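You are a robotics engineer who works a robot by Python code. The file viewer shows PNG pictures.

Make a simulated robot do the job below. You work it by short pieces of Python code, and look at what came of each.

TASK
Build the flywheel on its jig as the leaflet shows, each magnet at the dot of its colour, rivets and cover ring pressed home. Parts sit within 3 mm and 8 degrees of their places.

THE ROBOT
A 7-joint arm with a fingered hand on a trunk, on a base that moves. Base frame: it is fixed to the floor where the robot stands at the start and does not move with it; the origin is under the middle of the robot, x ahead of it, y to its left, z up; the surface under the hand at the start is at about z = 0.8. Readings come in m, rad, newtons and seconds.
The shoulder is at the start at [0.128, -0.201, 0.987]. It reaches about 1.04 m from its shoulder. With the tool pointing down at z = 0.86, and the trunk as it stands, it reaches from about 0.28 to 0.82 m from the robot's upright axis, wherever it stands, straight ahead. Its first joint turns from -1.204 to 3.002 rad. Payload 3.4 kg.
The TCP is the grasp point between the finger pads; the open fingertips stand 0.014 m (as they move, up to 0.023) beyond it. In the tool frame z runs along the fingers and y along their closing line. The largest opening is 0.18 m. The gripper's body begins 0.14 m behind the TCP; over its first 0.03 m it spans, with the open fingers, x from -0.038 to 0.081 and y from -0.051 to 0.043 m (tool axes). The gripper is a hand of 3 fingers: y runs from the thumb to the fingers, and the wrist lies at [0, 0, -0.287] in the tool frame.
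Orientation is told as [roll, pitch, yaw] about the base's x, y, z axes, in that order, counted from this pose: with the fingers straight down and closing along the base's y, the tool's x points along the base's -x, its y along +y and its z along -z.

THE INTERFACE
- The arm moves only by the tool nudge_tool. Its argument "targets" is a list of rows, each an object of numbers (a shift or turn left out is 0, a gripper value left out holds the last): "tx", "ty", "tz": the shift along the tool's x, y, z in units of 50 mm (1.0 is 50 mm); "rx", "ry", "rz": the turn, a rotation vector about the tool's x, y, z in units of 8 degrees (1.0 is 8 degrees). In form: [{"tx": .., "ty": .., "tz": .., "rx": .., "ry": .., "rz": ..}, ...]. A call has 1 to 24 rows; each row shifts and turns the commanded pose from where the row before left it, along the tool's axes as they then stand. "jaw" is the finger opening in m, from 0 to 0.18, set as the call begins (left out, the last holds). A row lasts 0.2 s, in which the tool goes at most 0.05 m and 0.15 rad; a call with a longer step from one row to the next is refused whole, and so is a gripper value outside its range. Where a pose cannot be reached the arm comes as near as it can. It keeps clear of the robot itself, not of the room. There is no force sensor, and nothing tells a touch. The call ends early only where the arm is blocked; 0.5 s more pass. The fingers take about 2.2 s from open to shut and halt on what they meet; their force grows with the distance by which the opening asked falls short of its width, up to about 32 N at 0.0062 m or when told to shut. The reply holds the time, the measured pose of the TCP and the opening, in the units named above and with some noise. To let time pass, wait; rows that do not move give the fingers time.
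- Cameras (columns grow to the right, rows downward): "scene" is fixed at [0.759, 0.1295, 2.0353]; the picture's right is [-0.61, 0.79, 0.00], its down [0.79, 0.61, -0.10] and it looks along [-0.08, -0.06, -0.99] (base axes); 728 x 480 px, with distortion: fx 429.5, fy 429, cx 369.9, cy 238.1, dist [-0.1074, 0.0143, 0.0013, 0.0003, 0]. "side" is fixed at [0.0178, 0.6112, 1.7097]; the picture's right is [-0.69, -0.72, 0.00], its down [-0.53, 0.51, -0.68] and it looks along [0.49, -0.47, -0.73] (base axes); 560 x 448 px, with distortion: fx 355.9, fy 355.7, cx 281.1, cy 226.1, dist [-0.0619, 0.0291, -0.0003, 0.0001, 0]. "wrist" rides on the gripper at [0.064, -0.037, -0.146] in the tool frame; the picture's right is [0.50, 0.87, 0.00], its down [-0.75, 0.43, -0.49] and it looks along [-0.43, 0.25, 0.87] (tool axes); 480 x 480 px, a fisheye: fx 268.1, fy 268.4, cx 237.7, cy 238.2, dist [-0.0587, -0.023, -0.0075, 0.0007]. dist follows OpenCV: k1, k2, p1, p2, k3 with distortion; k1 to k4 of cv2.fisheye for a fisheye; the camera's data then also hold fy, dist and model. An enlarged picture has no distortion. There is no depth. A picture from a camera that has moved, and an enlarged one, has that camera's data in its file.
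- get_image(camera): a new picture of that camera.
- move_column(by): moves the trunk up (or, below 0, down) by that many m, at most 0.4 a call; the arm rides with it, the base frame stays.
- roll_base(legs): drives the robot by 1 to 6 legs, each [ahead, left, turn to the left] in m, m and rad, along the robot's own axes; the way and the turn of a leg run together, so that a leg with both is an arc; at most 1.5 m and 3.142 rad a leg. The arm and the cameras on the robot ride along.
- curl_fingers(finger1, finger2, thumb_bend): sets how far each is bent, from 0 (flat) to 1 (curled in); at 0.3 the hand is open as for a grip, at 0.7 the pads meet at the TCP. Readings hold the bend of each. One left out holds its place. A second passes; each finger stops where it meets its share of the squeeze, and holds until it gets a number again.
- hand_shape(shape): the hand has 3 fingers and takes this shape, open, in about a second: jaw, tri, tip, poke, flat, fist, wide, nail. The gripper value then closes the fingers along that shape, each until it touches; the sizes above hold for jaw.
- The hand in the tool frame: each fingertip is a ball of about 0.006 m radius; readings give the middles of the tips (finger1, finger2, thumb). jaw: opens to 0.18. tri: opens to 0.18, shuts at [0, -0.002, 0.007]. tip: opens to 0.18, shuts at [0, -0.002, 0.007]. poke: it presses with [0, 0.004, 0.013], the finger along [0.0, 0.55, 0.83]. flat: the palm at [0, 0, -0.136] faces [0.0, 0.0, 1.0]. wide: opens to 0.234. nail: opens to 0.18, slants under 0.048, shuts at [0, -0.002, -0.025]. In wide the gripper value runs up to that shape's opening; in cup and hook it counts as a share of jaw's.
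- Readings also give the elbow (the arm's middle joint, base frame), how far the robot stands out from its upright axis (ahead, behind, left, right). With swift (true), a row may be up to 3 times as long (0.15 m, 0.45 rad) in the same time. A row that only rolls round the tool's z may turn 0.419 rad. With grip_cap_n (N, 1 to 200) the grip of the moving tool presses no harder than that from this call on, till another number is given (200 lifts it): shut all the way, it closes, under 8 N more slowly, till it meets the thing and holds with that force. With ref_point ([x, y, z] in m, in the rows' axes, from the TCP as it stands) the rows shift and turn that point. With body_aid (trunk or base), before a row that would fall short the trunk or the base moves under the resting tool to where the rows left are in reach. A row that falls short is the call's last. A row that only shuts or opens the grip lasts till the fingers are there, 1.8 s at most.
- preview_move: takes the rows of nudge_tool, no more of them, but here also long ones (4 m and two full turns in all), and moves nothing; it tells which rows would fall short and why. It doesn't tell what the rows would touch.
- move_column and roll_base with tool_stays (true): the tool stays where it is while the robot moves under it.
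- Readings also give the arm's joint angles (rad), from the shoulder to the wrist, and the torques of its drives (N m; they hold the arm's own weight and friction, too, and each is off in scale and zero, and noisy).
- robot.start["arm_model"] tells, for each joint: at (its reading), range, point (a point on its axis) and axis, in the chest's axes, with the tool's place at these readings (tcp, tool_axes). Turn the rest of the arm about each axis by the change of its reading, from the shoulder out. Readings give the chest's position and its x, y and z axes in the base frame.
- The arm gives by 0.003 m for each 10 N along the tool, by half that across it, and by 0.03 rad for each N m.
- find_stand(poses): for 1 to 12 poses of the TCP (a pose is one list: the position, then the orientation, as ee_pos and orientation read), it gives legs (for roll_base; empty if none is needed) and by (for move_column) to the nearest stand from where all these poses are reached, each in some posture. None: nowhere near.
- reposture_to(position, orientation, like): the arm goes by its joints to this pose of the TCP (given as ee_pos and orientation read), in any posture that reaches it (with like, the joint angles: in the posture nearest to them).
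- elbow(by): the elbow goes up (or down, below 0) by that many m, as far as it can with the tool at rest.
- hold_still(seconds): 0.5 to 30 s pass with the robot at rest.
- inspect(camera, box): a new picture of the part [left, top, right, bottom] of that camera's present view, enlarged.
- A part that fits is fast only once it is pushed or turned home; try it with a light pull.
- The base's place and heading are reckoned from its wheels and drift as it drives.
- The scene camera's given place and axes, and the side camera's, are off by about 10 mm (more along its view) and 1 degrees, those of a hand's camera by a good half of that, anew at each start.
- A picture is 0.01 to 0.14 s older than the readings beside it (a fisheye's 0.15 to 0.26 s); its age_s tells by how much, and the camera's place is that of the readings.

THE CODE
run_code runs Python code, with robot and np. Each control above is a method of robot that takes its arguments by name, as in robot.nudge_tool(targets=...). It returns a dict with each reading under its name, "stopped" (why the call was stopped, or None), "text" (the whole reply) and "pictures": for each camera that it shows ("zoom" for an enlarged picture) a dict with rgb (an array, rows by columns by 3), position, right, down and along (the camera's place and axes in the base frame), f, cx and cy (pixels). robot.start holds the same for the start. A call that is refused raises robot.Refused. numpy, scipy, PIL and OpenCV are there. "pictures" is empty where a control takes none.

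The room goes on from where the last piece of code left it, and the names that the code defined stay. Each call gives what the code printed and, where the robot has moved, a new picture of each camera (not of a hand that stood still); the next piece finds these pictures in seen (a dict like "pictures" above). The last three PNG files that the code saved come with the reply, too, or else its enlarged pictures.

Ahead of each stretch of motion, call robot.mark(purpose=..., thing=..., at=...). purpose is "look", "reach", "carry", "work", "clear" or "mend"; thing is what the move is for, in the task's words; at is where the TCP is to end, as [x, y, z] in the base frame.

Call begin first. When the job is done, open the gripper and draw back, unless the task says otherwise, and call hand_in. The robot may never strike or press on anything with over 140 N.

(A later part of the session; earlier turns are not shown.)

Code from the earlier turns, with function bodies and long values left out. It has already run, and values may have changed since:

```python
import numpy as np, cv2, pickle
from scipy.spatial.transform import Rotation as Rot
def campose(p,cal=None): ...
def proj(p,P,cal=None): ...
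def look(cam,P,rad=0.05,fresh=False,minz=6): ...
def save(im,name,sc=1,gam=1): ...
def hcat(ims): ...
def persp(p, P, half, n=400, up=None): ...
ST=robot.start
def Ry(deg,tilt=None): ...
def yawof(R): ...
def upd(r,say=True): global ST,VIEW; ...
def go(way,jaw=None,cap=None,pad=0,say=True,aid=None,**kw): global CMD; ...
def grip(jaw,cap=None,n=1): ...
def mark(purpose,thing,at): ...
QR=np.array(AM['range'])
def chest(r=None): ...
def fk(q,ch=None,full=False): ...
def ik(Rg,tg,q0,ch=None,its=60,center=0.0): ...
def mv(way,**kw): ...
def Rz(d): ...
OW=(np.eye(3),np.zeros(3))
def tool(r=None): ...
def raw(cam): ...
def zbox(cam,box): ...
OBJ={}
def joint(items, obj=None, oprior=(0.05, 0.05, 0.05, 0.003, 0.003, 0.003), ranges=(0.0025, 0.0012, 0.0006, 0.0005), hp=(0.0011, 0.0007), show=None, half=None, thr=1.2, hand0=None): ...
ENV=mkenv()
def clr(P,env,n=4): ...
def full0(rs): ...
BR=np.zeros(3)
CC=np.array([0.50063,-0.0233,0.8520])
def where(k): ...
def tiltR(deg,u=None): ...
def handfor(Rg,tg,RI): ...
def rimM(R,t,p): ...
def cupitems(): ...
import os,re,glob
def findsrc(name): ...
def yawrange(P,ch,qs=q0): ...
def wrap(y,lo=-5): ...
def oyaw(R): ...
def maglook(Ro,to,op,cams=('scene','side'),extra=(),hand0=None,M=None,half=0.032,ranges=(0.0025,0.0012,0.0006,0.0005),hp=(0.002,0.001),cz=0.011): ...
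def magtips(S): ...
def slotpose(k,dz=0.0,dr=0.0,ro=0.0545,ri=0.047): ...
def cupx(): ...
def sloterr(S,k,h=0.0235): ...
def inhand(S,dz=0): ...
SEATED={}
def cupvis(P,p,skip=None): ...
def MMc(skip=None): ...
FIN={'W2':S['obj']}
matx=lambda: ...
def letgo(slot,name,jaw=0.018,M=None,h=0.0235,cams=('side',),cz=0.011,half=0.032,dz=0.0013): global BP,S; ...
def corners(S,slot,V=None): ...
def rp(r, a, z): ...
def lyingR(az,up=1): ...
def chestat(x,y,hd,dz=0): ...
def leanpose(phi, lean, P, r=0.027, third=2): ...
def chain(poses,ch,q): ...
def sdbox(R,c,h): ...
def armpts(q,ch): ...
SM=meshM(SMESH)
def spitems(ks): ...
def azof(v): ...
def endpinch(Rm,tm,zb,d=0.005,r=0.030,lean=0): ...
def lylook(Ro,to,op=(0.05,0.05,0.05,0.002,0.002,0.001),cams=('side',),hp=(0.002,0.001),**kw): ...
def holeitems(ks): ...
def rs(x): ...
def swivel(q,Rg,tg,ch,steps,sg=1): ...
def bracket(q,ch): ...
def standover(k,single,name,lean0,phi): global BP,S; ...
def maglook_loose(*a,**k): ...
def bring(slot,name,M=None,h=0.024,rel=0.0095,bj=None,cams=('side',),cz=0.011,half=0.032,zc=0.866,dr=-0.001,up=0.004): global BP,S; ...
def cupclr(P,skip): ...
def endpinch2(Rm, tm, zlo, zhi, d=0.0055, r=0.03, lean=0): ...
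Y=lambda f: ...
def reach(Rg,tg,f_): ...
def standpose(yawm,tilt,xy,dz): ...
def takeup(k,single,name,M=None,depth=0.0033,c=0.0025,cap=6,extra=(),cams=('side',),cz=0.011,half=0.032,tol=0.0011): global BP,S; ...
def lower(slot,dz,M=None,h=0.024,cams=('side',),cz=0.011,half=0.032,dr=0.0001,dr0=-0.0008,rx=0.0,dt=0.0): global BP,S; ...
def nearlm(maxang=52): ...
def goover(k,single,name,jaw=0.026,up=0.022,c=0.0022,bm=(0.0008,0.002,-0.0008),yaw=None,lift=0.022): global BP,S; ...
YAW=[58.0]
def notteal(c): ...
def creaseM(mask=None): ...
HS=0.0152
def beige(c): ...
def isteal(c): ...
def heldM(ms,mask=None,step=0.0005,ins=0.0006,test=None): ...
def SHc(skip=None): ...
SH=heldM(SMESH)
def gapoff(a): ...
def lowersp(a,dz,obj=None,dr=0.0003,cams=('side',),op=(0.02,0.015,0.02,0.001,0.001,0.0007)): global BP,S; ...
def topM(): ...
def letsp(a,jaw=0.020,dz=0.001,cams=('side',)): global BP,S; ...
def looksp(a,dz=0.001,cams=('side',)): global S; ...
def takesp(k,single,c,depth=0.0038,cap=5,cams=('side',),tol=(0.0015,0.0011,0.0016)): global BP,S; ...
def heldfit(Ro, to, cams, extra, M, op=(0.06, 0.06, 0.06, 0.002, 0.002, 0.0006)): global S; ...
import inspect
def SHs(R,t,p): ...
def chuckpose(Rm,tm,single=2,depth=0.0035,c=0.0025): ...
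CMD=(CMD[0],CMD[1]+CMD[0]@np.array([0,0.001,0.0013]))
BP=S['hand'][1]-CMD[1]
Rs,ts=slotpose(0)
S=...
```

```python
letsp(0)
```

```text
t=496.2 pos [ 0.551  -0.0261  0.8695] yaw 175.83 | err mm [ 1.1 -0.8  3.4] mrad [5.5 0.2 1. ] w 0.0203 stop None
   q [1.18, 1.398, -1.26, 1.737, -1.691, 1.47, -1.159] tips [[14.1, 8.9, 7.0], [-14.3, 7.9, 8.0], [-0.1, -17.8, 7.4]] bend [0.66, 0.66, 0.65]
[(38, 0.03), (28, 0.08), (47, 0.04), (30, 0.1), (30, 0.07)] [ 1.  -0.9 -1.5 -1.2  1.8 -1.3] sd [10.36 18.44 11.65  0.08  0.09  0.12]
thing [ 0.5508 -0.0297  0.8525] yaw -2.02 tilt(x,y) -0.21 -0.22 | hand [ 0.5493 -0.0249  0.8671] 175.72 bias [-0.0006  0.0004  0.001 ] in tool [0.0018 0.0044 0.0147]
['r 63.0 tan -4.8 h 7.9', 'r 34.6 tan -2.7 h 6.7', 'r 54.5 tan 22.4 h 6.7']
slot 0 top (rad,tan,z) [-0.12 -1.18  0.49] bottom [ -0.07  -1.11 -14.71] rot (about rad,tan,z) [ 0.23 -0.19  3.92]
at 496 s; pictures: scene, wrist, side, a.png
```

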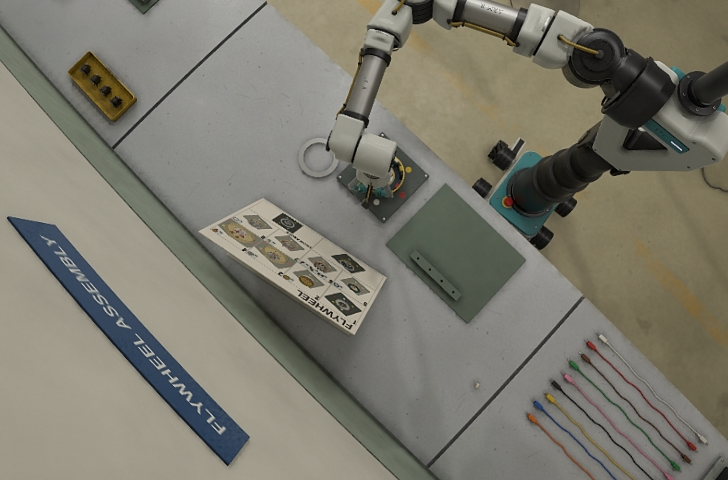

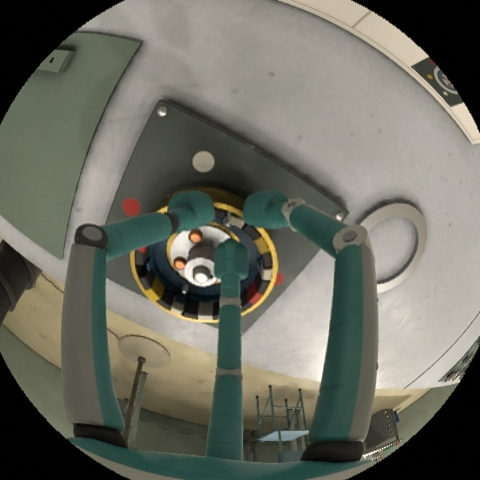

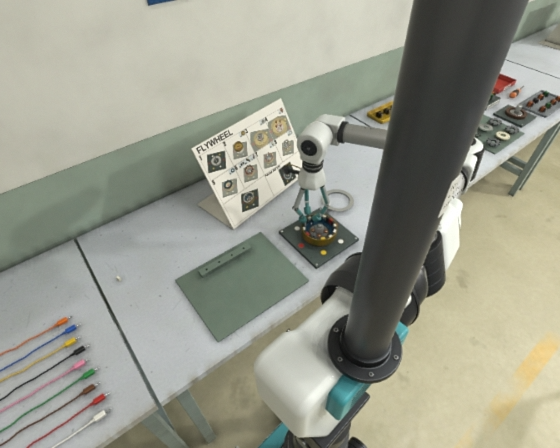

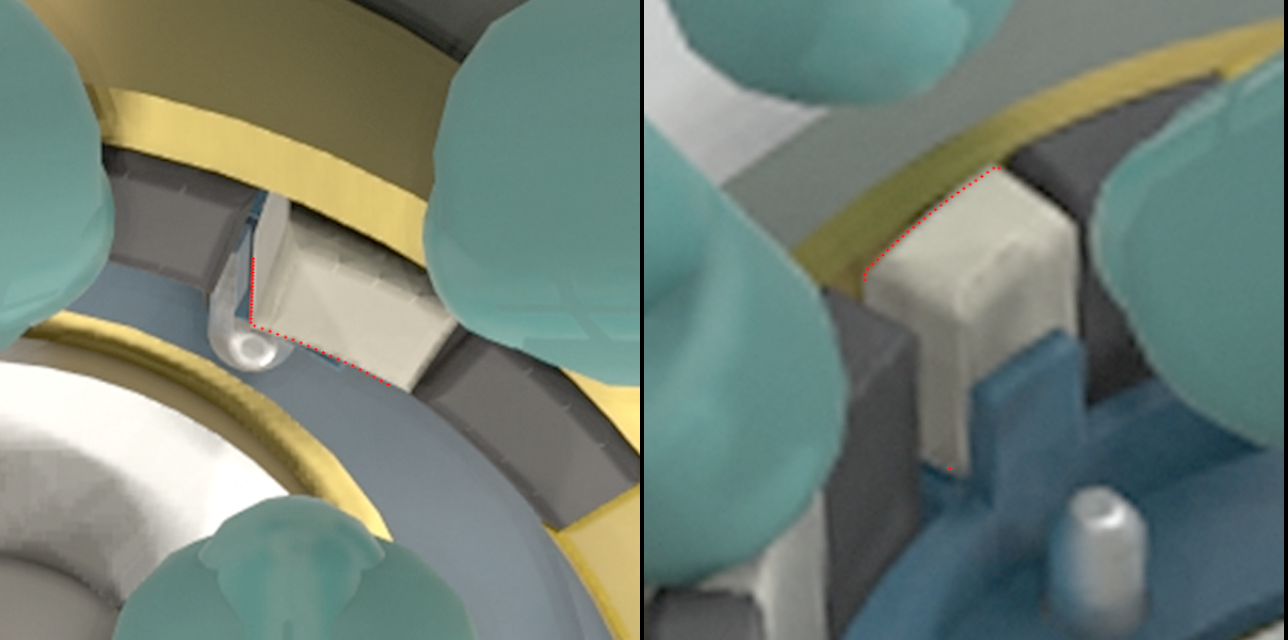

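```python
SEATED[0]=6.6; FIN[0]=S['obj']; ENV.pop('s1',None); YAW[0]=175.8
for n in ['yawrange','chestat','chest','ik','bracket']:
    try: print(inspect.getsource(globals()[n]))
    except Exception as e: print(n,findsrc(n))
print({k:v for k,v in ST.items() if k not in ('pictures','text')})
Rg,tg,y=chuckpose(*OBJ['s6'],single='A',depth=0.004)
print(robot.find_stand(poses=[list(tg)+[0,0,np.radians(106)],list(tg+[0,0,0.05])+[0,0,np.radians(106)],[0.48,0.025,0.866,0,0,np.radians(114)],[0.57,-0.2065,0.81,0,0,np.radians(114)]])['text'])
```

```text
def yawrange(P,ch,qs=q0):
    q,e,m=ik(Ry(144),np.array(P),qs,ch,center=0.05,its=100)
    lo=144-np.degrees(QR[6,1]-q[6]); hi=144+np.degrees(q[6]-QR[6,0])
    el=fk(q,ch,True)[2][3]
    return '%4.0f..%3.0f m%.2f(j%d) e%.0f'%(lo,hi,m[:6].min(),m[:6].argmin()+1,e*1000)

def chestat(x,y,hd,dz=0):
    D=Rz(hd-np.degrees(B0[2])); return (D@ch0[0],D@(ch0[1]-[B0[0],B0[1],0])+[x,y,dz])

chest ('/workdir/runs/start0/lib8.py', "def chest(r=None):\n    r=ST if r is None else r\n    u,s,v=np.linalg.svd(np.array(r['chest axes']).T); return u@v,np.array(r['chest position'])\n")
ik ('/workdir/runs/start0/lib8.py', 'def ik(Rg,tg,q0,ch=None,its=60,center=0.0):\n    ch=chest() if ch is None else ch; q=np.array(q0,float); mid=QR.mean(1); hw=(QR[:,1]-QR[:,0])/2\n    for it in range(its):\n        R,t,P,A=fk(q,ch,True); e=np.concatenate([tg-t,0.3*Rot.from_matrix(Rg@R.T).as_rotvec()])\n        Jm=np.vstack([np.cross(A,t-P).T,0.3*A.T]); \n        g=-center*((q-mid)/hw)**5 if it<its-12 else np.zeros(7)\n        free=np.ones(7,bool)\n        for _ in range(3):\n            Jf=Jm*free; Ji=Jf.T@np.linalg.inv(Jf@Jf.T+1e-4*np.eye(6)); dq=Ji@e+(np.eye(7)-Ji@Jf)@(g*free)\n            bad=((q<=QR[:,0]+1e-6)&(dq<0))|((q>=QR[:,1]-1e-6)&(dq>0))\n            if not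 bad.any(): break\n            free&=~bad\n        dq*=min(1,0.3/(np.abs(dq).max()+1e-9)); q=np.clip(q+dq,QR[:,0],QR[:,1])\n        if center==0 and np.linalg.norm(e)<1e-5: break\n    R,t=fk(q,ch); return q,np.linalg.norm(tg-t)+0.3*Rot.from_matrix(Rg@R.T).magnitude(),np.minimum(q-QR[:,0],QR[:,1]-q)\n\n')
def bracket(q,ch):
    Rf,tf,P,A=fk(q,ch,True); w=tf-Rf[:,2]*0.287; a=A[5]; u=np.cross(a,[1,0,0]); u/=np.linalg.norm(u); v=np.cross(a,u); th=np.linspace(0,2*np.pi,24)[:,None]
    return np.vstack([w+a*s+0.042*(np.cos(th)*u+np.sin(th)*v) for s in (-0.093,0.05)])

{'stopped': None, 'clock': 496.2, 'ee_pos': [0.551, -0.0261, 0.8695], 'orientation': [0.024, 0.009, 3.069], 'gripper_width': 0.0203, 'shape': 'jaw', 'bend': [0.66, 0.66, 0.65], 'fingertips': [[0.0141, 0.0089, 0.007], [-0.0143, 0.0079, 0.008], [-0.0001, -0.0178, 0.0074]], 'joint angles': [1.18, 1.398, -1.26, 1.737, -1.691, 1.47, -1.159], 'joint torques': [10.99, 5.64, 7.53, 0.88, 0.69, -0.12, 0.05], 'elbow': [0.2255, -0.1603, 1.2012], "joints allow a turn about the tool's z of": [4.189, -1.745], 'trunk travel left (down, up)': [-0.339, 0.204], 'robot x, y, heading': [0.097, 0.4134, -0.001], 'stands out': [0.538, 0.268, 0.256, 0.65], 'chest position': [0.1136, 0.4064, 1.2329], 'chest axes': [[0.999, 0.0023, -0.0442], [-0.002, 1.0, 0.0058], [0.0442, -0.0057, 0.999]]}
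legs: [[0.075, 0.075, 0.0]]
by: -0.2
at 496 s; pictures: scene, wrist, side
```

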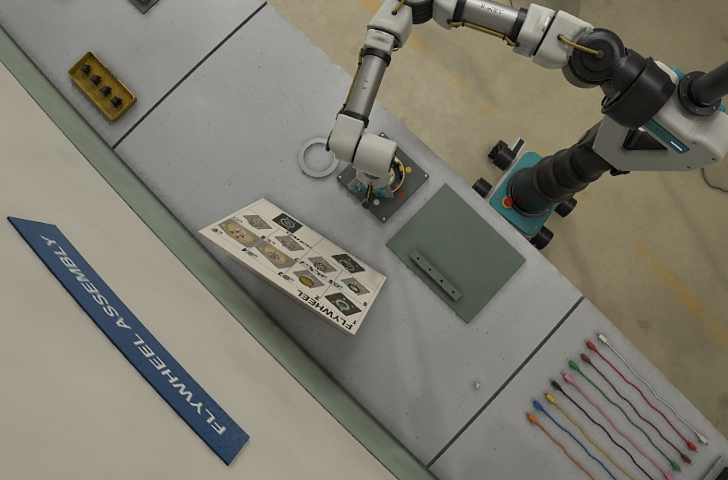

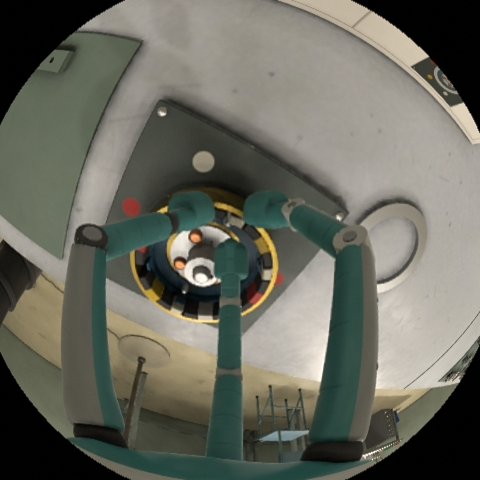

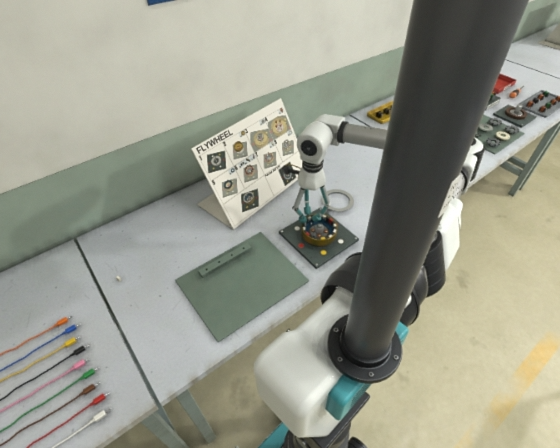

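```python
qn=np.array(ST['joint angles']); chn=chest()
def chs(dx,dy,dz): return (chn[0],chn[1]+[dx,dy,dz])
T=[('s6',Ry(106),tg),('s6up',Ry(106),tg+[0,0,0.04]),('lug',Ry(114),[0.484,0.025,0.868]),('cov',Ry(114),[0.57,-0.2065,0.812]),('jig',Ry(114),[0.5,-0.023,0.865])]
for dx,dy,dz in [(0,0,0),(0,0,-0.06),(0,0,-0.1),(0,0,-0.14),(0,0,-0.2),(0.04,0,0),(0.06,0,0),(0.04,0,-0.1),(0.05,0.05,0),(0.0,0.08,-0.1)]:
    out=[]
    for n,R,P in T:
        q,e,m=ik(R,np.array(P),qn,chs(dx,dy,dz),center=0.05,its=100); el=fk(q,chs(dx,dy,dz),True)[2][3]
        out.append('%s e%.0f m%.2f(j%d) q4 %.2f el%.2f'%(n,e*1000,m.min(),m.argmin()+1,q[3],el[2]))
    print((dx,dy,dz),' | '.join(out))
print(QR)
```

```text
(0, 0, 0) s6 e28 m0.00(j5) q4 0.03 el1.19 | s6up e24 m0.00(j5) q4 0.33 el1.16 | lug e0 m0.54(j4) q4 1.97 el1.21 | cov e0 m0.68(j6) q4 1.15 el1.19 | jig e0 m0.60(j6) q4 1.85 el1.21
(0, 0, -0.06) s6 e19 m0.00(j5) q4 0.03 el1.16 | s6up e16 m0.00(j5) q4 0.03 el1.18 | lug e0 m0.45(j6) q4 1.99 el1.16 | cov e0 m0.56(j6) q4 1.20 el1.14 | jig e0 m0.46(j6) q4 1.87 el1.16
(0, 0, -0.1) s6 e16 m0.00(j5) q4 0.03 el1.14 | s6up e18 m0.00(j5) q4 0.33 el1.11 | lug e0 m0.35(j6) q4 1.99 el1.12 | cov e0 m0.47(j6) q4 1.22 el1.11 | jig e0 m0.37(j6) q4 1.87 el1.13
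(0, 0, -0.14) s6 e18 m0.00(j5) q4 0.33 el1.07 | s6up e20 m0.00(j5) q4 0.33 el1.09 | lug e0 m0.26(j6) q4 1.98 el1.09 | cov e0 m0.38(j6) q4 1.22 el1.08 | jig e0 m0.27(j6) q4 1.86 el1.09
(0, 0, -0.2) s6 e19 m0.00(j5) q4 0.03 el1.09 | s6up e24 m0.00(j5) q4 0.03 el1.11 | lug e0 m0.12(j6) q4 1.93 el1.04 | cov e0 m0.24(j6) q4 1.20 el1.03 | jig e0 m0.12(j6) q4 1.81 el1.04
(0.04, 0, 0) s6 e0 m0.17(j2) q4 0.34 el1.16 | s6up e0 m0.21(j2) q4 0.42 el1.18 | lug e0 m0.43(j4) q4 2.08 el1.23 | cov e0 m0.73(j6) q4 1.28 el1.20 | jig e0 m0.56(j4) q4 1.95 el1.23
(0.06, 0, 0) s6 e0 m0.26(j2) q4 0.54 el1.16 | s6up e0 m0.28(j2) q4 0.60 el1.18 | lug e0 m0.38(j4) q4 2.13 el1.24 | cov e0 m0.76(j6) q4 1.34 el1.21 | jig e0 m0.51(j4) q4 2.01 el1.24
(0.04, 0, -0.1) s6 e0 m0.23(j2) q4 0.47 el1.11 | s6up e0 m0.23(j2) q4 0.47 el1.13 | lug e0 m0.39(j6) q4 2.10 el1.14 | cov e0 m0.50(j6) q4 1.34 el1.12 | jig e0 m0.41(j6) q4 1.98 el1.14
(0.05, 0.05, 0) s6 e0 m0.39(j2) q4 0.66 el1.16 | s6up e0 m0.41(j2) q4 0.71 el1.18 | lug e0 m0.49(j4) q4 2.02 el1.25 | cov e0 m0.73(j6) q4 1.14 el1.20 | jig e0 m0.63(j4) q4 1.88 el1.25
(0.0, 0.08, -0.1) s6 e0 m0.33(j2) q4 0.43 el1.11 | s6up e0 m0.34(j2) q4 0.43 el1.13 | lug e0 m0.39(j6) q4 1.85 el1.14 | cov e0 m0.46(j6) q4 0.91 el1.11 | jig e0 m0.39(j6) q4 1.71 el1.14
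[[-1.1519  2.9671]
 [-0.4014  2.5656]
 [-2.5656  2.5656]
 [ 0.0349  2.5133]
 [-2.8623  2.8623]
 [-2.0071  2.0071]
 [-3.002   3.002 ]]
at 496 s; pictures: none, as the robot has not moved
```

```python
raw('side'); raw('scene')
a=zbox('side',[120,330,330,448]); b=zbox('scene',[450,120,610,270])
def wire(p,segs,col=(255,0,0)):
    im=np.ascontiguousarray(p['rgb']).copy()
    for A_,B_ in segs:
        uv=proj(p,np.linspace(A_,B_,40)); cv2.polylines(im,[np.round(uv).astype(np.int32)],False,col,1)
    return im
segs=[((x,y,0),(x,y,0.78)) for x in (0.40,) for y in (0.60,0.65,0.70,0.75,0.8)]+[((0.367,0.3,0.8),(0.367,1.0,0.8))]
ia=wire(a,segs)
segs=[((x,0.1,0.1),(x,0.75,0.1)) for x in (0.2,0.25,0.3,0.35,0.4)]+[((0,y,0.1),(0.45,y,0.1)) for y in (0.15,0.2,0.6,0.65,0.7)]
ib=wire(b,segs)
save(ia,'a.png',gam=0.8); save(ib,'b.png',gam=0.6); print(ia.shape,ib.shape)
```

```text
(445, 560, 3) (479, 728, 3)
at 496 s; pictures: a.png, b.png
```

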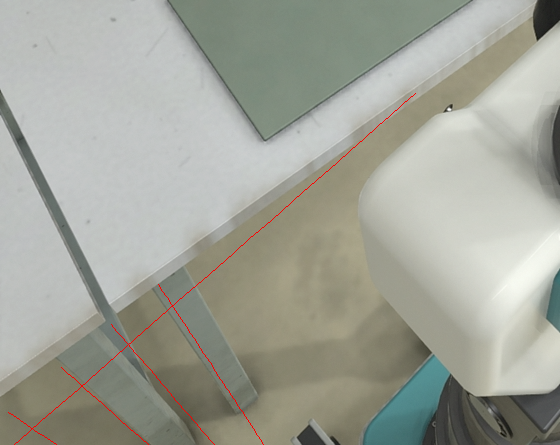

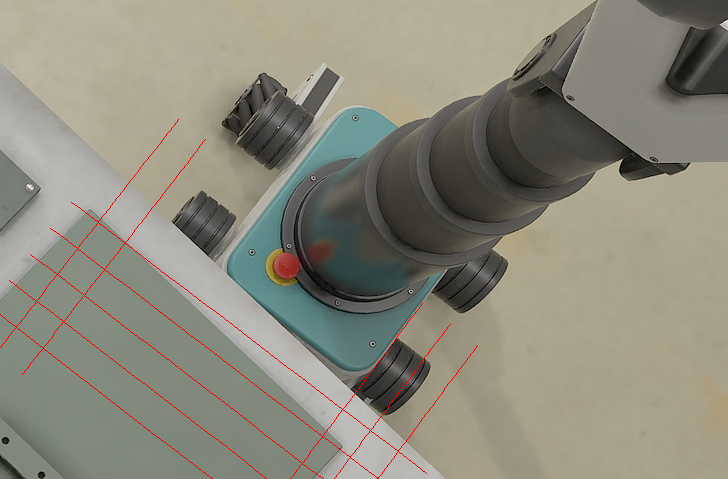

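```python
def backz(p,uv,z):
    Rc,pc=campose(p); uv=np.atleast_2d(uv).astype(float)
    d=np.c_[(uv[:,0]-p['cx'])/p['f'],(uv[:,1]-p['cy'])/p.get('fy',p['f']),np.ones(len(uv))]@Rc.T
    return pc+d*((z-pc[2])/d[:,2])[:,None]
print('leg foot',backz(a,[[235,413],[257,400]],0.0))
print('table edge',backz(a,[[106,305],[300,160],[520,5]],0.8))
print('base',backz(b,[[180,225],[225,265],[360,375],[410,410],[500,275],[225,125],[330,70]],0.12))
print(backz(a,[[297,437],[312,420],[360,440],[435,355]],0.15))
for z in (0.6,0.4,0.2): print(z,backz(a,[[150,400],[190,430]],z))
```

```text
leg foot [[0.4699 0.607  0.    ]
 [0.4602 0.5709 0.    ]]
table edge [[0.409  0.644  0.8   ]
 [0.3938 0.4332 0.8   ]
 [0.3634 0.1392 0.8   ]]
base [[ 0.1344  0.2475  0.12  ]
 [ 0.1413  0.335   0.12  ]
 [ 0.1499  0.5859  0.12  ]
 [ 0.1463  0.6728  0.12  ]
 [-0.0964  0.6606  0.12  ]
 [-0.0276  0.2097  0.12  ]
 [-0.1919  0.2824  0.12  ]]
[[0.3447 0.5611 0.15  ]
 [0.3462 0.5325 0.15  ]
 [0.2796 0.4986 0.15  ]
 [0.2836 0.3458 0.15  ]]
0.6 [[0.3823 0.6657 0.6   ]
 [0.3312 0.6508 0.6   ]]
0.4 [[0.4479 0.6753 0.4   ]
 [0.3874 0.6578 0.4   ]]
0.2 [[0.5135 0.6849 0.2   ]
 [0.4437 0.6647 0.2   ]]
at 496 s; pictures: none, as the robot has not moved
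```

```python
Bn=np.array(ST['robot x, y, heading'])
def chs(dx,dy,hd,dz=0):
    D=Rz(hd); c=np.array([Bn[0],Bn[1],0]); return (D@chn[0],D@(chn[1]-c)+c+[dx,dy,dz])
print(fk(qn,chn,True)[2][:2])
for dx,dy,hd in [(0,0,10),(0,0,15),(0,0,20),(0,0,25),(0,0,30),(0.015,0,20)]:
    out=[]
    for n,R,P in T:
        q,e,m=ik(R,np.array(P),qn,chs(dx,dy,hd),center=0.05,its=100); el=fk(q,chs(dx,dy,hd),True)[2][3]
        out.append('%s e%.0f m%.2f(j%d) q1 %.2f q4 %.2f'%(n,e*1000,m.min(),m.argmin()+1,q[0],q[3]))
    print((dx,dy,hd),' | '.join(out))
print(ENV['leaf'] if not callable(ENV['leaf']) else 'fn')
```

```text
[[0.1287 0.2847 1.2313]
 [0.1288 0.2098 1.2312]]
(0, 0, 10) s6 e0 m0.29(j4) q1 1.41 q4 0.33 | s6up e0 m0.37(j4) q1 1.47 q4 0.41 | lug e0 m0.46(j4) q1 0.96 q4 2.05 | cov e0 m0.84(j6) q1 0.91 q4 1.24 | jig e0 m0.59(j4) q1 0.95 q4 1.92
(0, 0, 15) s6 e0 m0.51(j4) q1 1.41 q4 0.54 | s6up e0 m0.52(j6) q1 1.47 q4 0.60 | lug e0 m0.43(j4) q1 0.93 q4 2.08 | cov e0 m0.81(j2) q1 0.85 q4 1.28 | jig e0 m0.56(j4) q1 0.92 q4 1.96
(0, 0, 20) s6 e0 m0.57(j6) q1 1.40 q4 0.69 | s6up e0 m0.52(j6) q1 1.46 q4 0.74 | lug e0 m0.40(j4) q1 0.92 q4 2.11 | cov e0 m0.70(j2) q1 0.84 q4 1.31 | jig e0 m0.51(j2) q1 0.91 q4 1.98
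(0, 0, 25) s6 e0 m0.57(j6) q1 1.39 q4 0.82 | s6up e0 m0.52(j6) q1 1.46 q4 0.86 | lug e0 m0.38(j4) q1 0.92 q4 2.13 | cov e0 m0.61(j2) q1 0.89 q4 1.33 | jig e0 m0.40(j2) q1 0.92 q4 2.00
(0, 0, 30) s6 e0 m0.57(j6) q1 1.38 q4 0.93 | s6up e0 m0.52(j6) q1 1.45 q4 0.97 | lug e0 m0.29(j2) q1 0.91 q4 2.14 | cov e0 m0.52(j2) q1 0.97 q4 1.34 | jig e0 m0.29(j2) q1 0.92 q4 2.01
(0.015, 0, 20) s6 e0 m0.57(j6) q1 1.40 q4 0.79 | s6up e0 m0.52(j6) q1 1.46 q4 0.83 | lug e0 m0.37(j4) q1 0.92 q4 2.15 | cov e0 m0.67(j2) q1 0.85 q4 1.35 | jig e0 m0.48(j2) q1 0.92 q4 2.02
fn
at 496 s; pictures: none, as the robot has not moved
```

```python
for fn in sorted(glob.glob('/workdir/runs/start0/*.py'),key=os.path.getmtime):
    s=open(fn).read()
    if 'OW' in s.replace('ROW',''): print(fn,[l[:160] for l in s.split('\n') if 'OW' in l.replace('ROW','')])
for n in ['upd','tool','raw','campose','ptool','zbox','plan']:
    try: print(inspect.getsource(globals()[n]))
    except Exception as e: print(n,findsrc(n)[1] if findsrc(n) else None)
print(OW,BR)
```

```text
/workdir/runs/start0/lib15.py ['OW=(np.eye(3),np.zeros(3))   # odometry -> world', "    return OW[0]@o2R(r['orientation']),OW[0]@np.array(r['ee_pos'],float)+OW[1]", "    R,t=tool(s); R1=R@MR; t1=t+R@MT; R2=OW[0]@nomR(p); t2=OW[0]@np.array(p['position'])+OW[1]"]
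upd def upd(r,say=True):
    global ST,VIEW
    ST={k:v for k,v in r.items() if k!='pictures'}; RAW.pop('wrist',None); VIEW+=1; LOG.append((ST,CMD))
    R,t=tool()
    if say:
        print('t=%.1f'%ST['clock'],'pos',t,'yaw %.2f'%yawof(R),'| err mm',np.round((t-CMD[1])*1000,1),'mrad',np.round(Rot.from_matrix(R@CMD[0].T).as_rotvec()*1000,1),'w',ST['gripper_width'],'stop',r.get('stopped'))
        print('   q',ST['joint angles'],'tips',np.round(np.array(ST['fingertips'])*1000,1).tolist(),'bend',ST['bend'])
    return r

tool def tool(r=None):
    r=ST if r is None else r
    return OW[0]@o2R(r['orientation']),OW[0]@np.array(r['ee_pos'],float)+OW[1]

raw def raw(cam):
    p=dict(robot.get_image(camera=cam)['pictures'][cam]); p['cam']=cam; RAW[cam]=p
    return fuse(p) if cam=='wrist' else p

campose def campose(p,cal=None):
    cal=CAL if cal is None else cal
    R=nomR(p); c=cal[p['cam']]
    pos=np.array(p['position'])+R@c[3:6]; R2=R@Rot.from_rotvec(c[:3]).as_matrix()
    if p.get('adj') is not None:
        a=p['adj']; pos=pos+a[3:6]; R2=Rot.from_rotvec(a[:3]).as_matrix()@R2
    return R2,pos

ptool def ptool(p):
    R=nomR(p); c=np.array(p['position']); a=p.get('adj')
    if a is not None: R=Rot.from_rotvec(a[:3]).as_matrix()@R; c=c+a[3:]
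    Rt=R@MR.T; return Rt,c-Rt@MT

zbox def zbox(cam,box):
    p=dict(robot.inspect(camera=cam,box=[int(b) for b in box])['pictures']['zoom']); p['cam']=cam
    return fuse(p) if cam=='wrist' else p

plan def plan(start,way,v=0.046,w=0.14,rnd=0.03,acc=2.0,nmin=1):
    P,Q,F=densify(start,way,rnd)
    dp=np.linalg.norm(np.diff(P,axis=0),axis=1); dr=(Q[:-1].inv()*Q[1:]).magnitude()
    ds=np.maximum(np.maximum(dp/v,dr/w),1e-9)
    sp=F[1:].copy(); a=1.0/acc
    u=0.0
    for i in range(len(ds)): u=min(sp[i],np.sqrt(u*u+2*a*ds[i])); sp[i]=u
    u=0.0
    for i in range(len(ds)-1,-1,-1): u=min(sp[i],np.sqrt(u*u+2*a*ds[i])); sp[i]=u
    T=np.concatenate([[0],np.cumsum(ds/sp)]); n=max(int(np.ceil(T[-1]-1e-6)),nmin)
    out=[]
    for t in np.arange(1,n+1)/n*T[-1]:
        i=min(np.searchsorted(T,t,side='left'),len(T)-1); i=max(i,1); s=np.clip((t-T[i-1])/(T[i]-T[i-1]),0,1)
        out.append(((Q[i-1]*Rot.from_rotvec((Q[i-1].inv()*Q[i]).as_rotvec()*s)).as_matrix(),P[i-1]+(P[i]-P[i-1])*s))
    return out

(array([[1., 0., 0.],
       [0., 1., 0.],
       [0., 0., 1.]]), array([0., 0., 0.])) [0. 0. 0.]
at 496 s; pictures: none, as the robot has not moved
```

```python
BP=np.array([0,0.001,0])
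mark('reach','spacer',tg)
go([(CMD[1]+[0,0,0.018],CMD[0],0.5),(np.array([0.525,-0.012,0.912]),Ry(165))],jaw=0.0235,rnd=0.012)
r=robot.roll_base(legs=[[0,0,0.349]]); print(r['text'][:600])
ST={k_:v for k_,v in r.items() if k_!='pictures'}; CMD=tool(); upd(r)
```

```text
t=497.8 pos [ 0.5259 -0.0137  0.9119] yaw 165.01 | err mm [ 0.9 -1.7 -0.1] mrad [2.5 5.5 0.2] w 0.0235 stop None
   q [1.211, 1.456, -1.21, 1.829, -1.625, 1.548, -0.941] tips [[16.4, 10.7, 7.2], [-15.7, 9.7, 8.1], [0.1, -17.9, 7.0]] bend [0.65, 0.65, 0.65]
clock: 499.3
ee_pos: [0.6459, 0.1634, 0.9121]
orientation: [-0.004, -0.005, -3.048]
gripper_width: 0.0235
shape: jaw
bend: [0.65, 0.65, 0.65]
fingertips: [[0.0164, 0.0107, 0.0072], [-0.0157, 0.0097, 0.0081], [0.0001, -0.0179, 0.007]]
joint angles: [1.211, 1.456, -1.211, 1.827, -1.625, 1.548, -0.942]
joint torques: [11.73, 6.33, 9.49, 0.78, 0.79, 0.05, -0.02]
elbow: [0.4018, -0.0933, 1.2136]
trunk travel left (down, up): [-0.339, 0.203]
robot x, y, heading: [0.0978, 0.4139, 0.361]
stands out: [0.522, 0.282, 0.27, 0.655]
chest position: [0.1149, 0.4135, 1.2325]
chest axes: [[0.936, 0.3491, -0.04
t=499.3 pos [0.6459 0.1634 0.9121] yaw -174.64 | err mm [0. 0. 0.] mrad [0. 0. 0.] w 0.0235 stop None
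   q [1.211, 1.456, -1.211, 1.827, -1.625, 1.548, -0.942] tips [[16.4, 10.7, 7.2], [-15.7, 9.7, 8.1], [0.1, -17.9, 7.0]] bend [0.65, 0.65, 0.65]
at 499 s; pictures: scene, wrist, side
```

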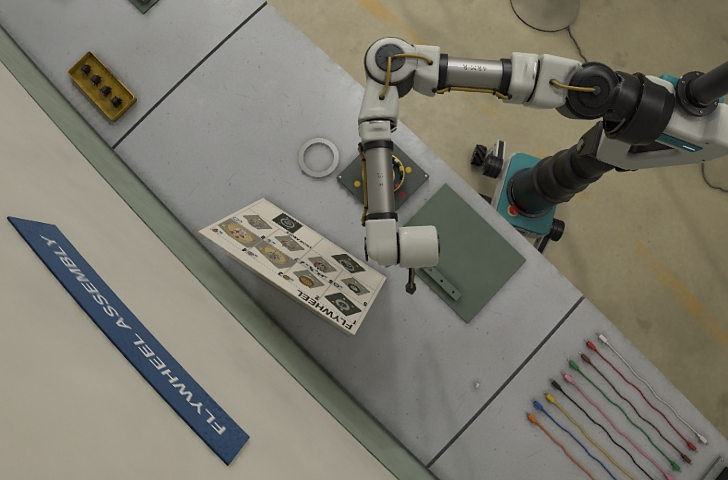

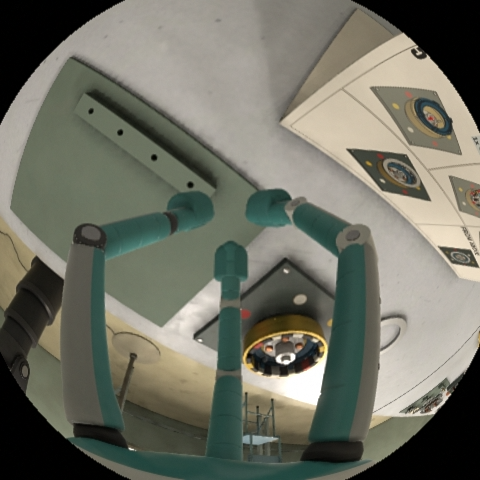

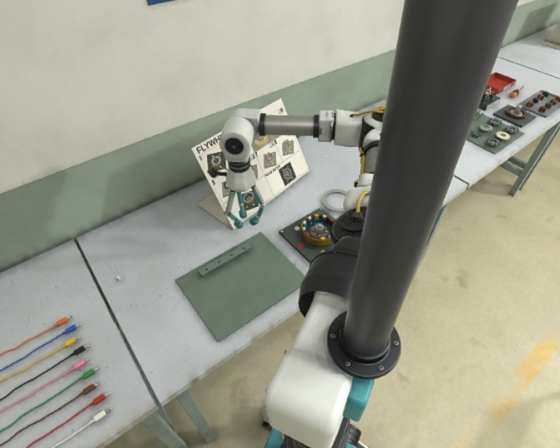

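```python
raw('wrist'); sh=[]
S0=joint(nearlm(56)+[(look('wrist',CC,0.066),rimM,(np.eye(3),CC),0.0002)],None,hp=(0.006,0.004),ranges=(0.006,0.004,0.002,0.001,0.0006),show=sh)
print(S0['fit'],np.round(S0['dh']*1000,1),np.round(S0['sd'][:6]*1000,2))
print(S0['hand'][1],tool()[1],yawof(S0['hand'][0]),yawof(tool()[0]))
save(hcat([cv2.resize(s,(300,300)) for s in sh]),'a.png',gam=0.7)
raw('side'); p=look('side',CC,0.07); save(persp(p,CC,0.07,900,up=[0,0,1])['rgb'],'b.png',gam=0.7)
```

```text
[(30, 0.05), (20, 0.05), (30, 0.08), (30, 0.08), (30, 0.07), (30, 0.04), (50, 0.22)] [-5.1  0.2 -2.7  0.5  2.6 -0.8] [0.51 0.89 0.21 0.09 0.08 0.08]
[0.6469 0.1644 0.9109] [0.6459 0.1634 0.9121] -174.7949645258299 -174.63810891562764
at 499 s; pictures: b.png
```

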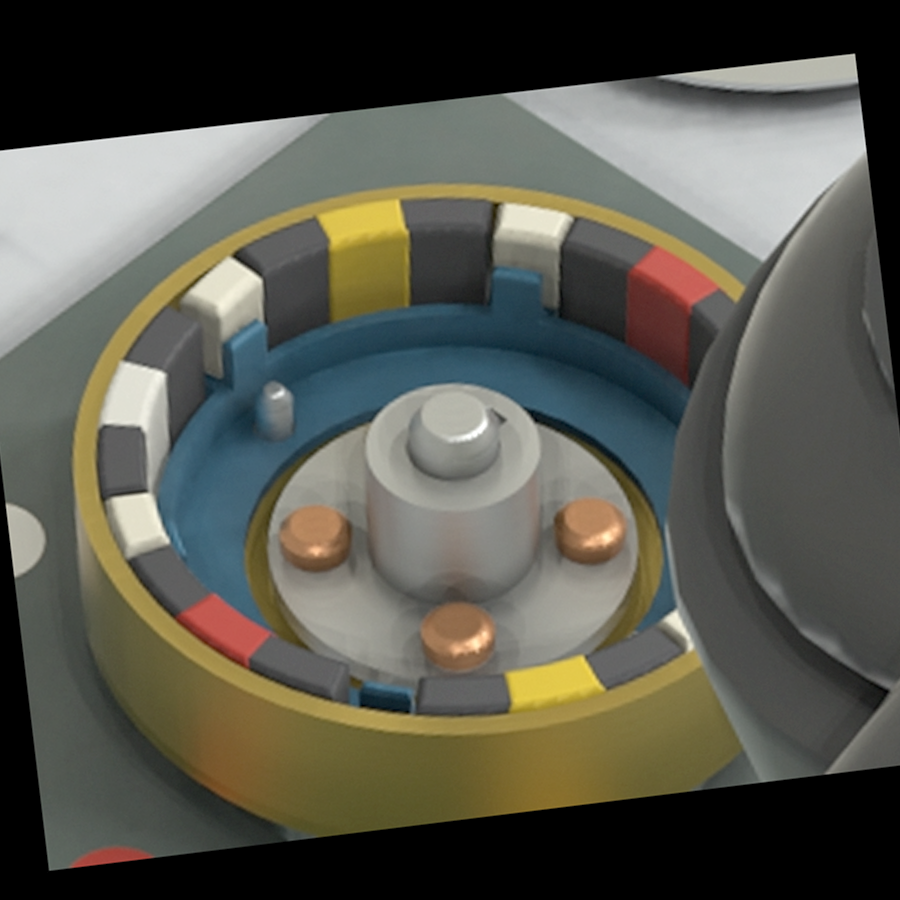

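```python
_chuck1=chuckpose
def chuckpose(Rm,tm,single=2,depth=0.0035,c=0.0025):
    if single!='C': return _chuck1(Rm,tm,single,depth,c)
    y=wrap(oyaw(Rm)+60); R=Ry(y)
    return R,np.asarray(tm)+Rm[:,1]*0.0036+[0,0,-depth]-R@np.array([0,0.0003,0.007]),y
k='s6'; Rg,tg,y=chuckpose(*OBJ[k],single='C',depth=0.0036); print(tg,y,clr(full0([0.018]*3)@Rg.T+tg,ENV))
BP=np.array([0.0,0.003,-0.001]); mark('reach','spacer',tg); t0=CMD[1].copy(); tc=tg-BP; u=(tc-t0)*[1,1,0]; L=np.linalg.norm(u); u/=L
go([(t0+0.5*L*u+[-0.005,0.002,-0.015],Ry(174)),(np.r_[(tc-0.03*u)[:2],tc[2]+0.044],Ry(y+1)),(tc+[0,0,0.022],Rg,0.6)],pad=3,rnd=0.03)
S=maglook(*OBJ[k],(0.003,0.003,0.05,0.001,0.001,0.0003),cams=('side','scene'),extra=nearlm,M=SM,cz=0.007,half=0.02,hp=(0.003,0.003),hand0=CMD[1]+BP,ranges=(0.004,0.003,0.002,0.001,0.0005))
magtips(S)
```

```text
[0.7985 0.5447 0.8187] 166.15280752258246 [(5.3, 's6'), (5.5, 'table'), (130.2, 'mat'), (195.8, 'rack')]
t=502.2 pos [0.7989 0.541  0.8418] yaw 166.16 | err mm [ 0.4 -0.7  0.1] mrad [-2.2 -0.5  0.1] w 0.0235 stop None
   q [1.349, 0.36, -1.26, 0.85, -1.904, 1.566, -0.524] tips [[16.4, 10.7, 7.2], [-15.7, 9.7, 8.1], [0.1, -17.9, 7.0]] bend [0.65, 0.65, 0.65]
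[(93, 0.03), (51, 0.1), (4, 0.17), (0, None)] [-0.8 -0.3 -0.1  1.9  2.2 -1.4] sd [2.69 2.96 6.45 0.17 0.08 0.2 ]
thing [0.8015 0.5454 0.8157] yaw 106.09 tilt(x,y) -0.01 -0.05 | hand [0.8005 0.5423 0.839 ] 166.12 bias [ 0.0021  0.0007 -0.0027] in tool [ 0.0001 -0.0033  0.0233]
['r 31.4 tan -7.1 h 16.2', 'r 51.6 tan 20.2 h 15.2', 'r 64.0 tan -7.3 h 16.2']
at 502 s; pictures: scene, wrist, side, a.png
```

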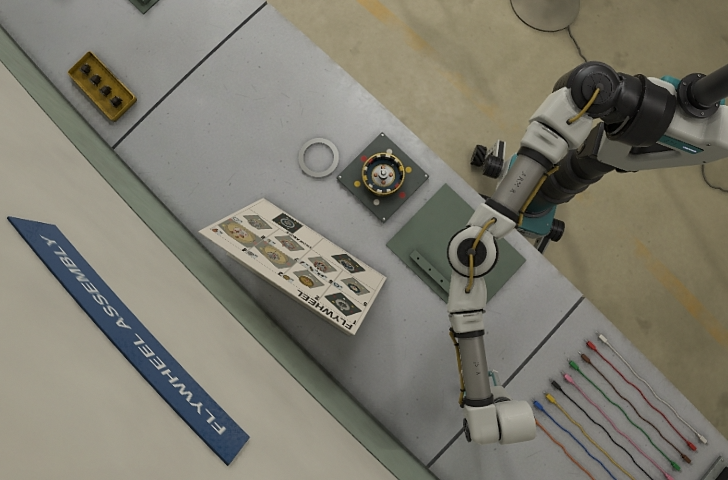

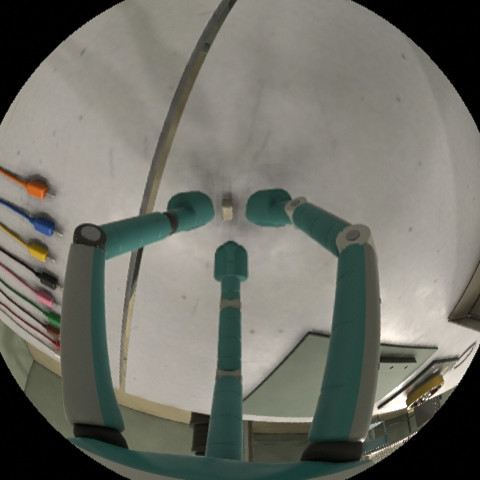

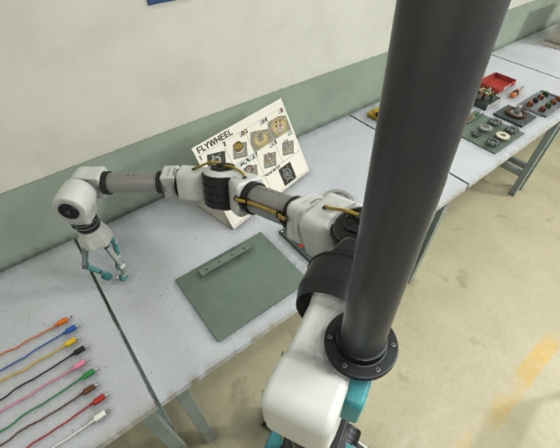

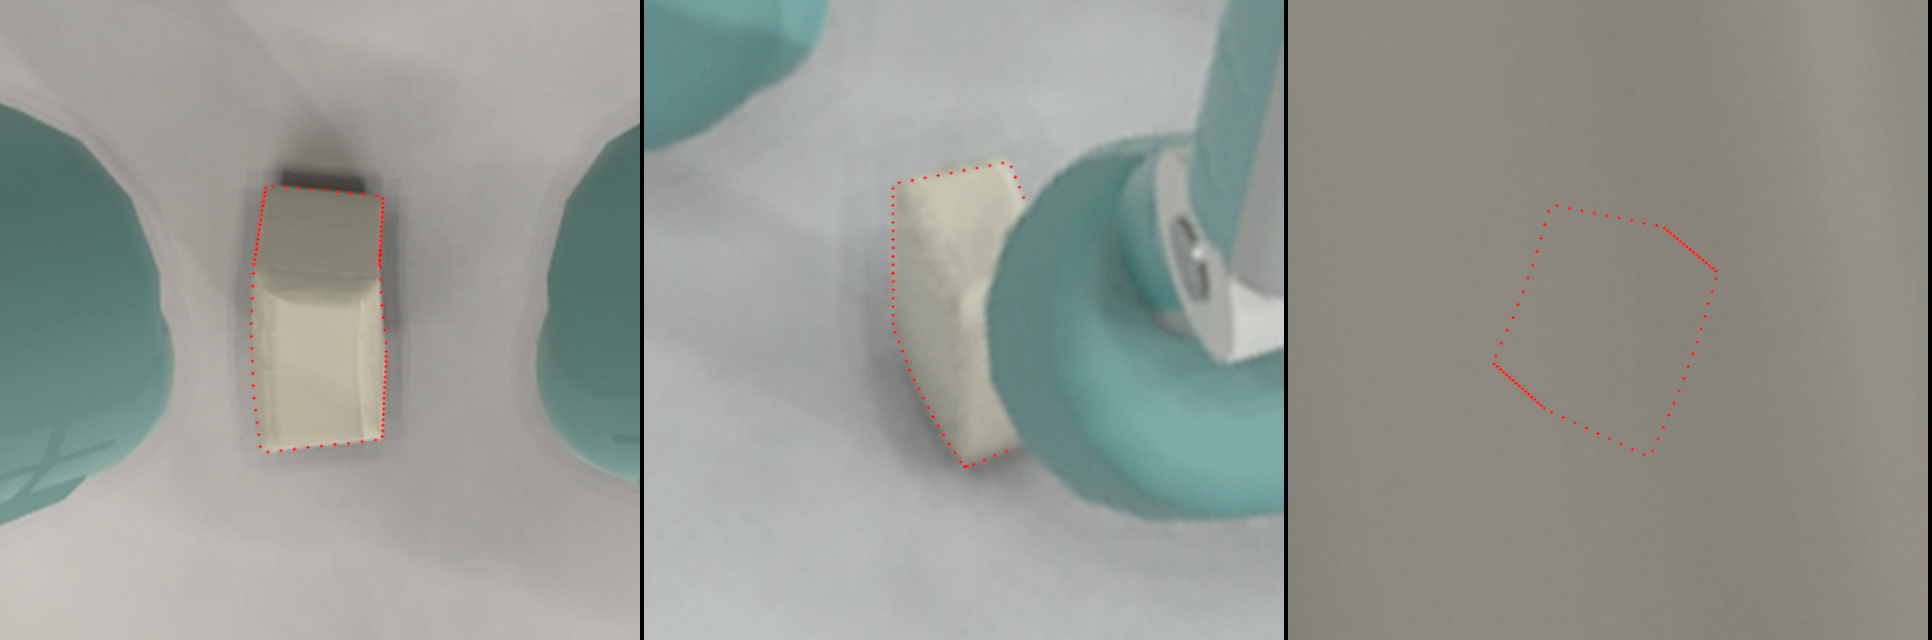

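```python
raw('scene'); pj=look('scene',CC,0.07); save(persp(pj,CC,0.07,900)['rgb'],'b.png',gam=0.7)
OBJ[k]=(Rz(oyaw(S['obj'][0])),S['obj'][1].copy()); BP=S['hand'][1]-CMD[1]+[0,0.0003,0.0005]
Rg,tg,y=chuckpose(*OBJ[k],single='C',depth=0.0039)
mark('reach','spacer',tg)
mv([(tg+[0,0,0.012],Rg,0.5),(tg,Rg,0.3)],pad=3)
S=maglook(*OBJ[k],(0.002,0.002,0.005,0.0003,0.0003,0.0002),cams=('side',),extra=(),hand0=CMD[1]+BP,M=SM,cz=0.007,half=0.02,hp=(0.002,0.0012))
Rg,tg,y=chuckpose(Rz(oyaw(S['obj'][0])),S['obj'][1],single='C',depth=0.0042)
e=S['hand'][1]-tg; el=OBJ[k][0].T@e; print('arrival error (rad,tan,z)',np.round(el*1000,1)); BP=S['hand'][1]-CMD[1]; magtips(S)
```

```text
t=503.3 pos [0.7958 0.5413 0.8203] yaw 166.16 | err mm [-0.2 -2.4 -0.6] mrad [-0.2 -1.   1.2] w 0.0235 stop None
   q [1.323, 0.354, -1.267, 0.841, -1.911, 1.532, -0.522] tips [[16.4, 10.7, 7.2], [-15.7, 9.7, 8.1], [0.1, -17.9, 7.0]] bend [0.65, 0.65, 0.65]
[(93, 0.05), (75, 0.05)] [-0.4 -0.1 -0.3  1.9  3.4 -0.8] sd [1.9  1.98 3.89 0.18 0.06 0.17]
thing [0.8015 0.5454 0.8157] yaw 106.21 tilt(x,y) 0.01 -0.02 | hand [0.7982 0.5445 0.8187] 166.14 bias [ 0.0022  0.0008 -0.0023] in tool [ 0.003  -0.0017  0.0029]
arrival error (rad,tan,z) [-0.2 -0.   0.1]
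['r 33.7 tan -5.4 h -4.2', 'r 54.8 tan 21.9 h -5.2', 'r 66.4 tan -5.6 h -4.1']
at 503 s; pictures: scene, wrist, side, b.png, a.png
```

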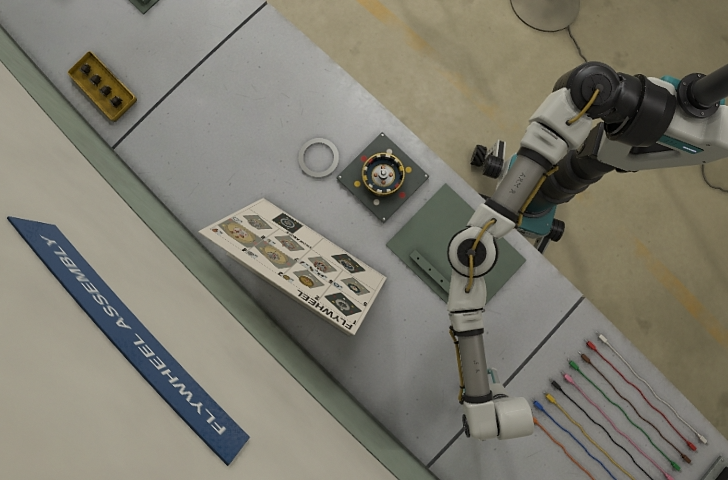

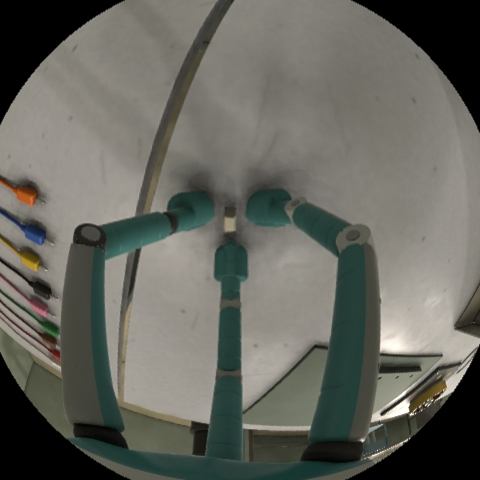

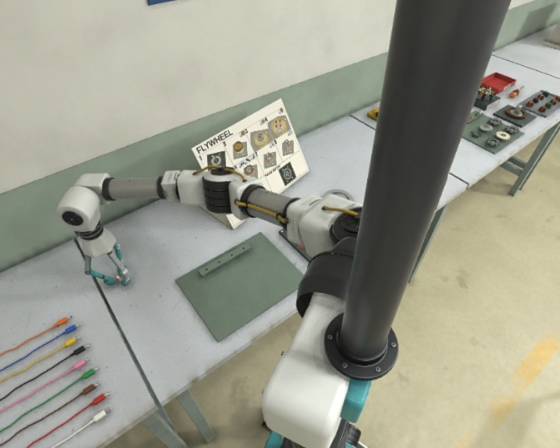

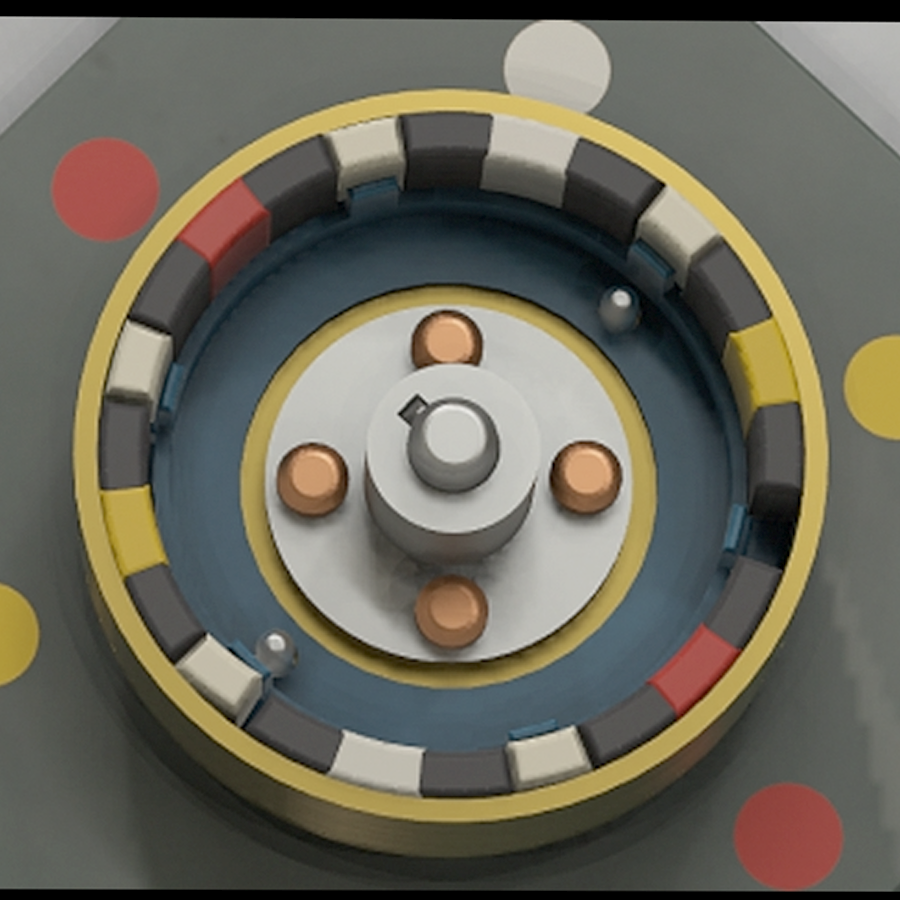

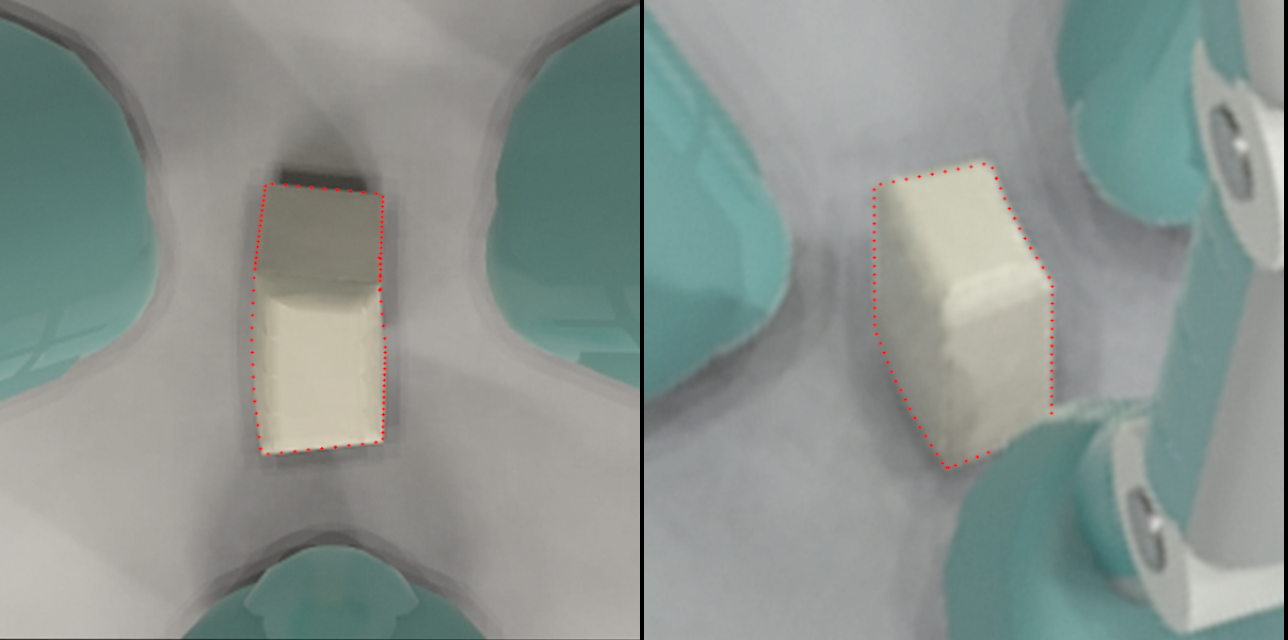

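```python
grip(0.0,cap=5,n=3)
heldfit(OBJ[k][0],OBJ[k][1]+[0,0,0.0002],('side',),lambda:[],SH,op=(0.06,0.06,0.06,0.002,0.002,0.0003)); print('tilt',np.round(np.degrees(Rot.from_matrix(OBJ[k][0].T@S['obj'][0]).as_rotvec()),1))
```

```text
t=504.9 pos [0.7958 0.5413 0.8202] yaw 166.16 | err mm [-0.2 -2.4 -0.7] mrad [-0.2 -1.   1.2] w 0.0026 stop None
   q [1.323, 0.354, -1.267, 0.841, -1.911, 1.534, -0.522] tips [[4.8, 4.3, 6.8], [-2.6, 2.4, 5.9], [0.2, -6.4, 7.0]] bend [0.7, 0.71, 0.69]
[(11, 0.06), (4, 0.14)] [ 0.  -0.  -0.   2.   3.5 -0.8] sd [55.3  54.45 32.77  0.53  1.96  0.27]
thing [0.8016 0.5434 0.816 ] yaw 105.82 tilt(x,y) 2.34 -3.71 | hand [0.7983 0.5445 0.8186] 166.15 bias [ 0.0023  0.0008 -0.0024] in tool [0.0034 0.0003 0.0026]
['r 46.3 tan 0.7 h -3.9', 'r 52.0 tan 6.2 h -3.5', 'r 57.8 tan -0.6 h -4.9']
tilt [ 1.2 -4.2 -0.3]
at 505 s; pictures: scene, wrist, side, a.png
```

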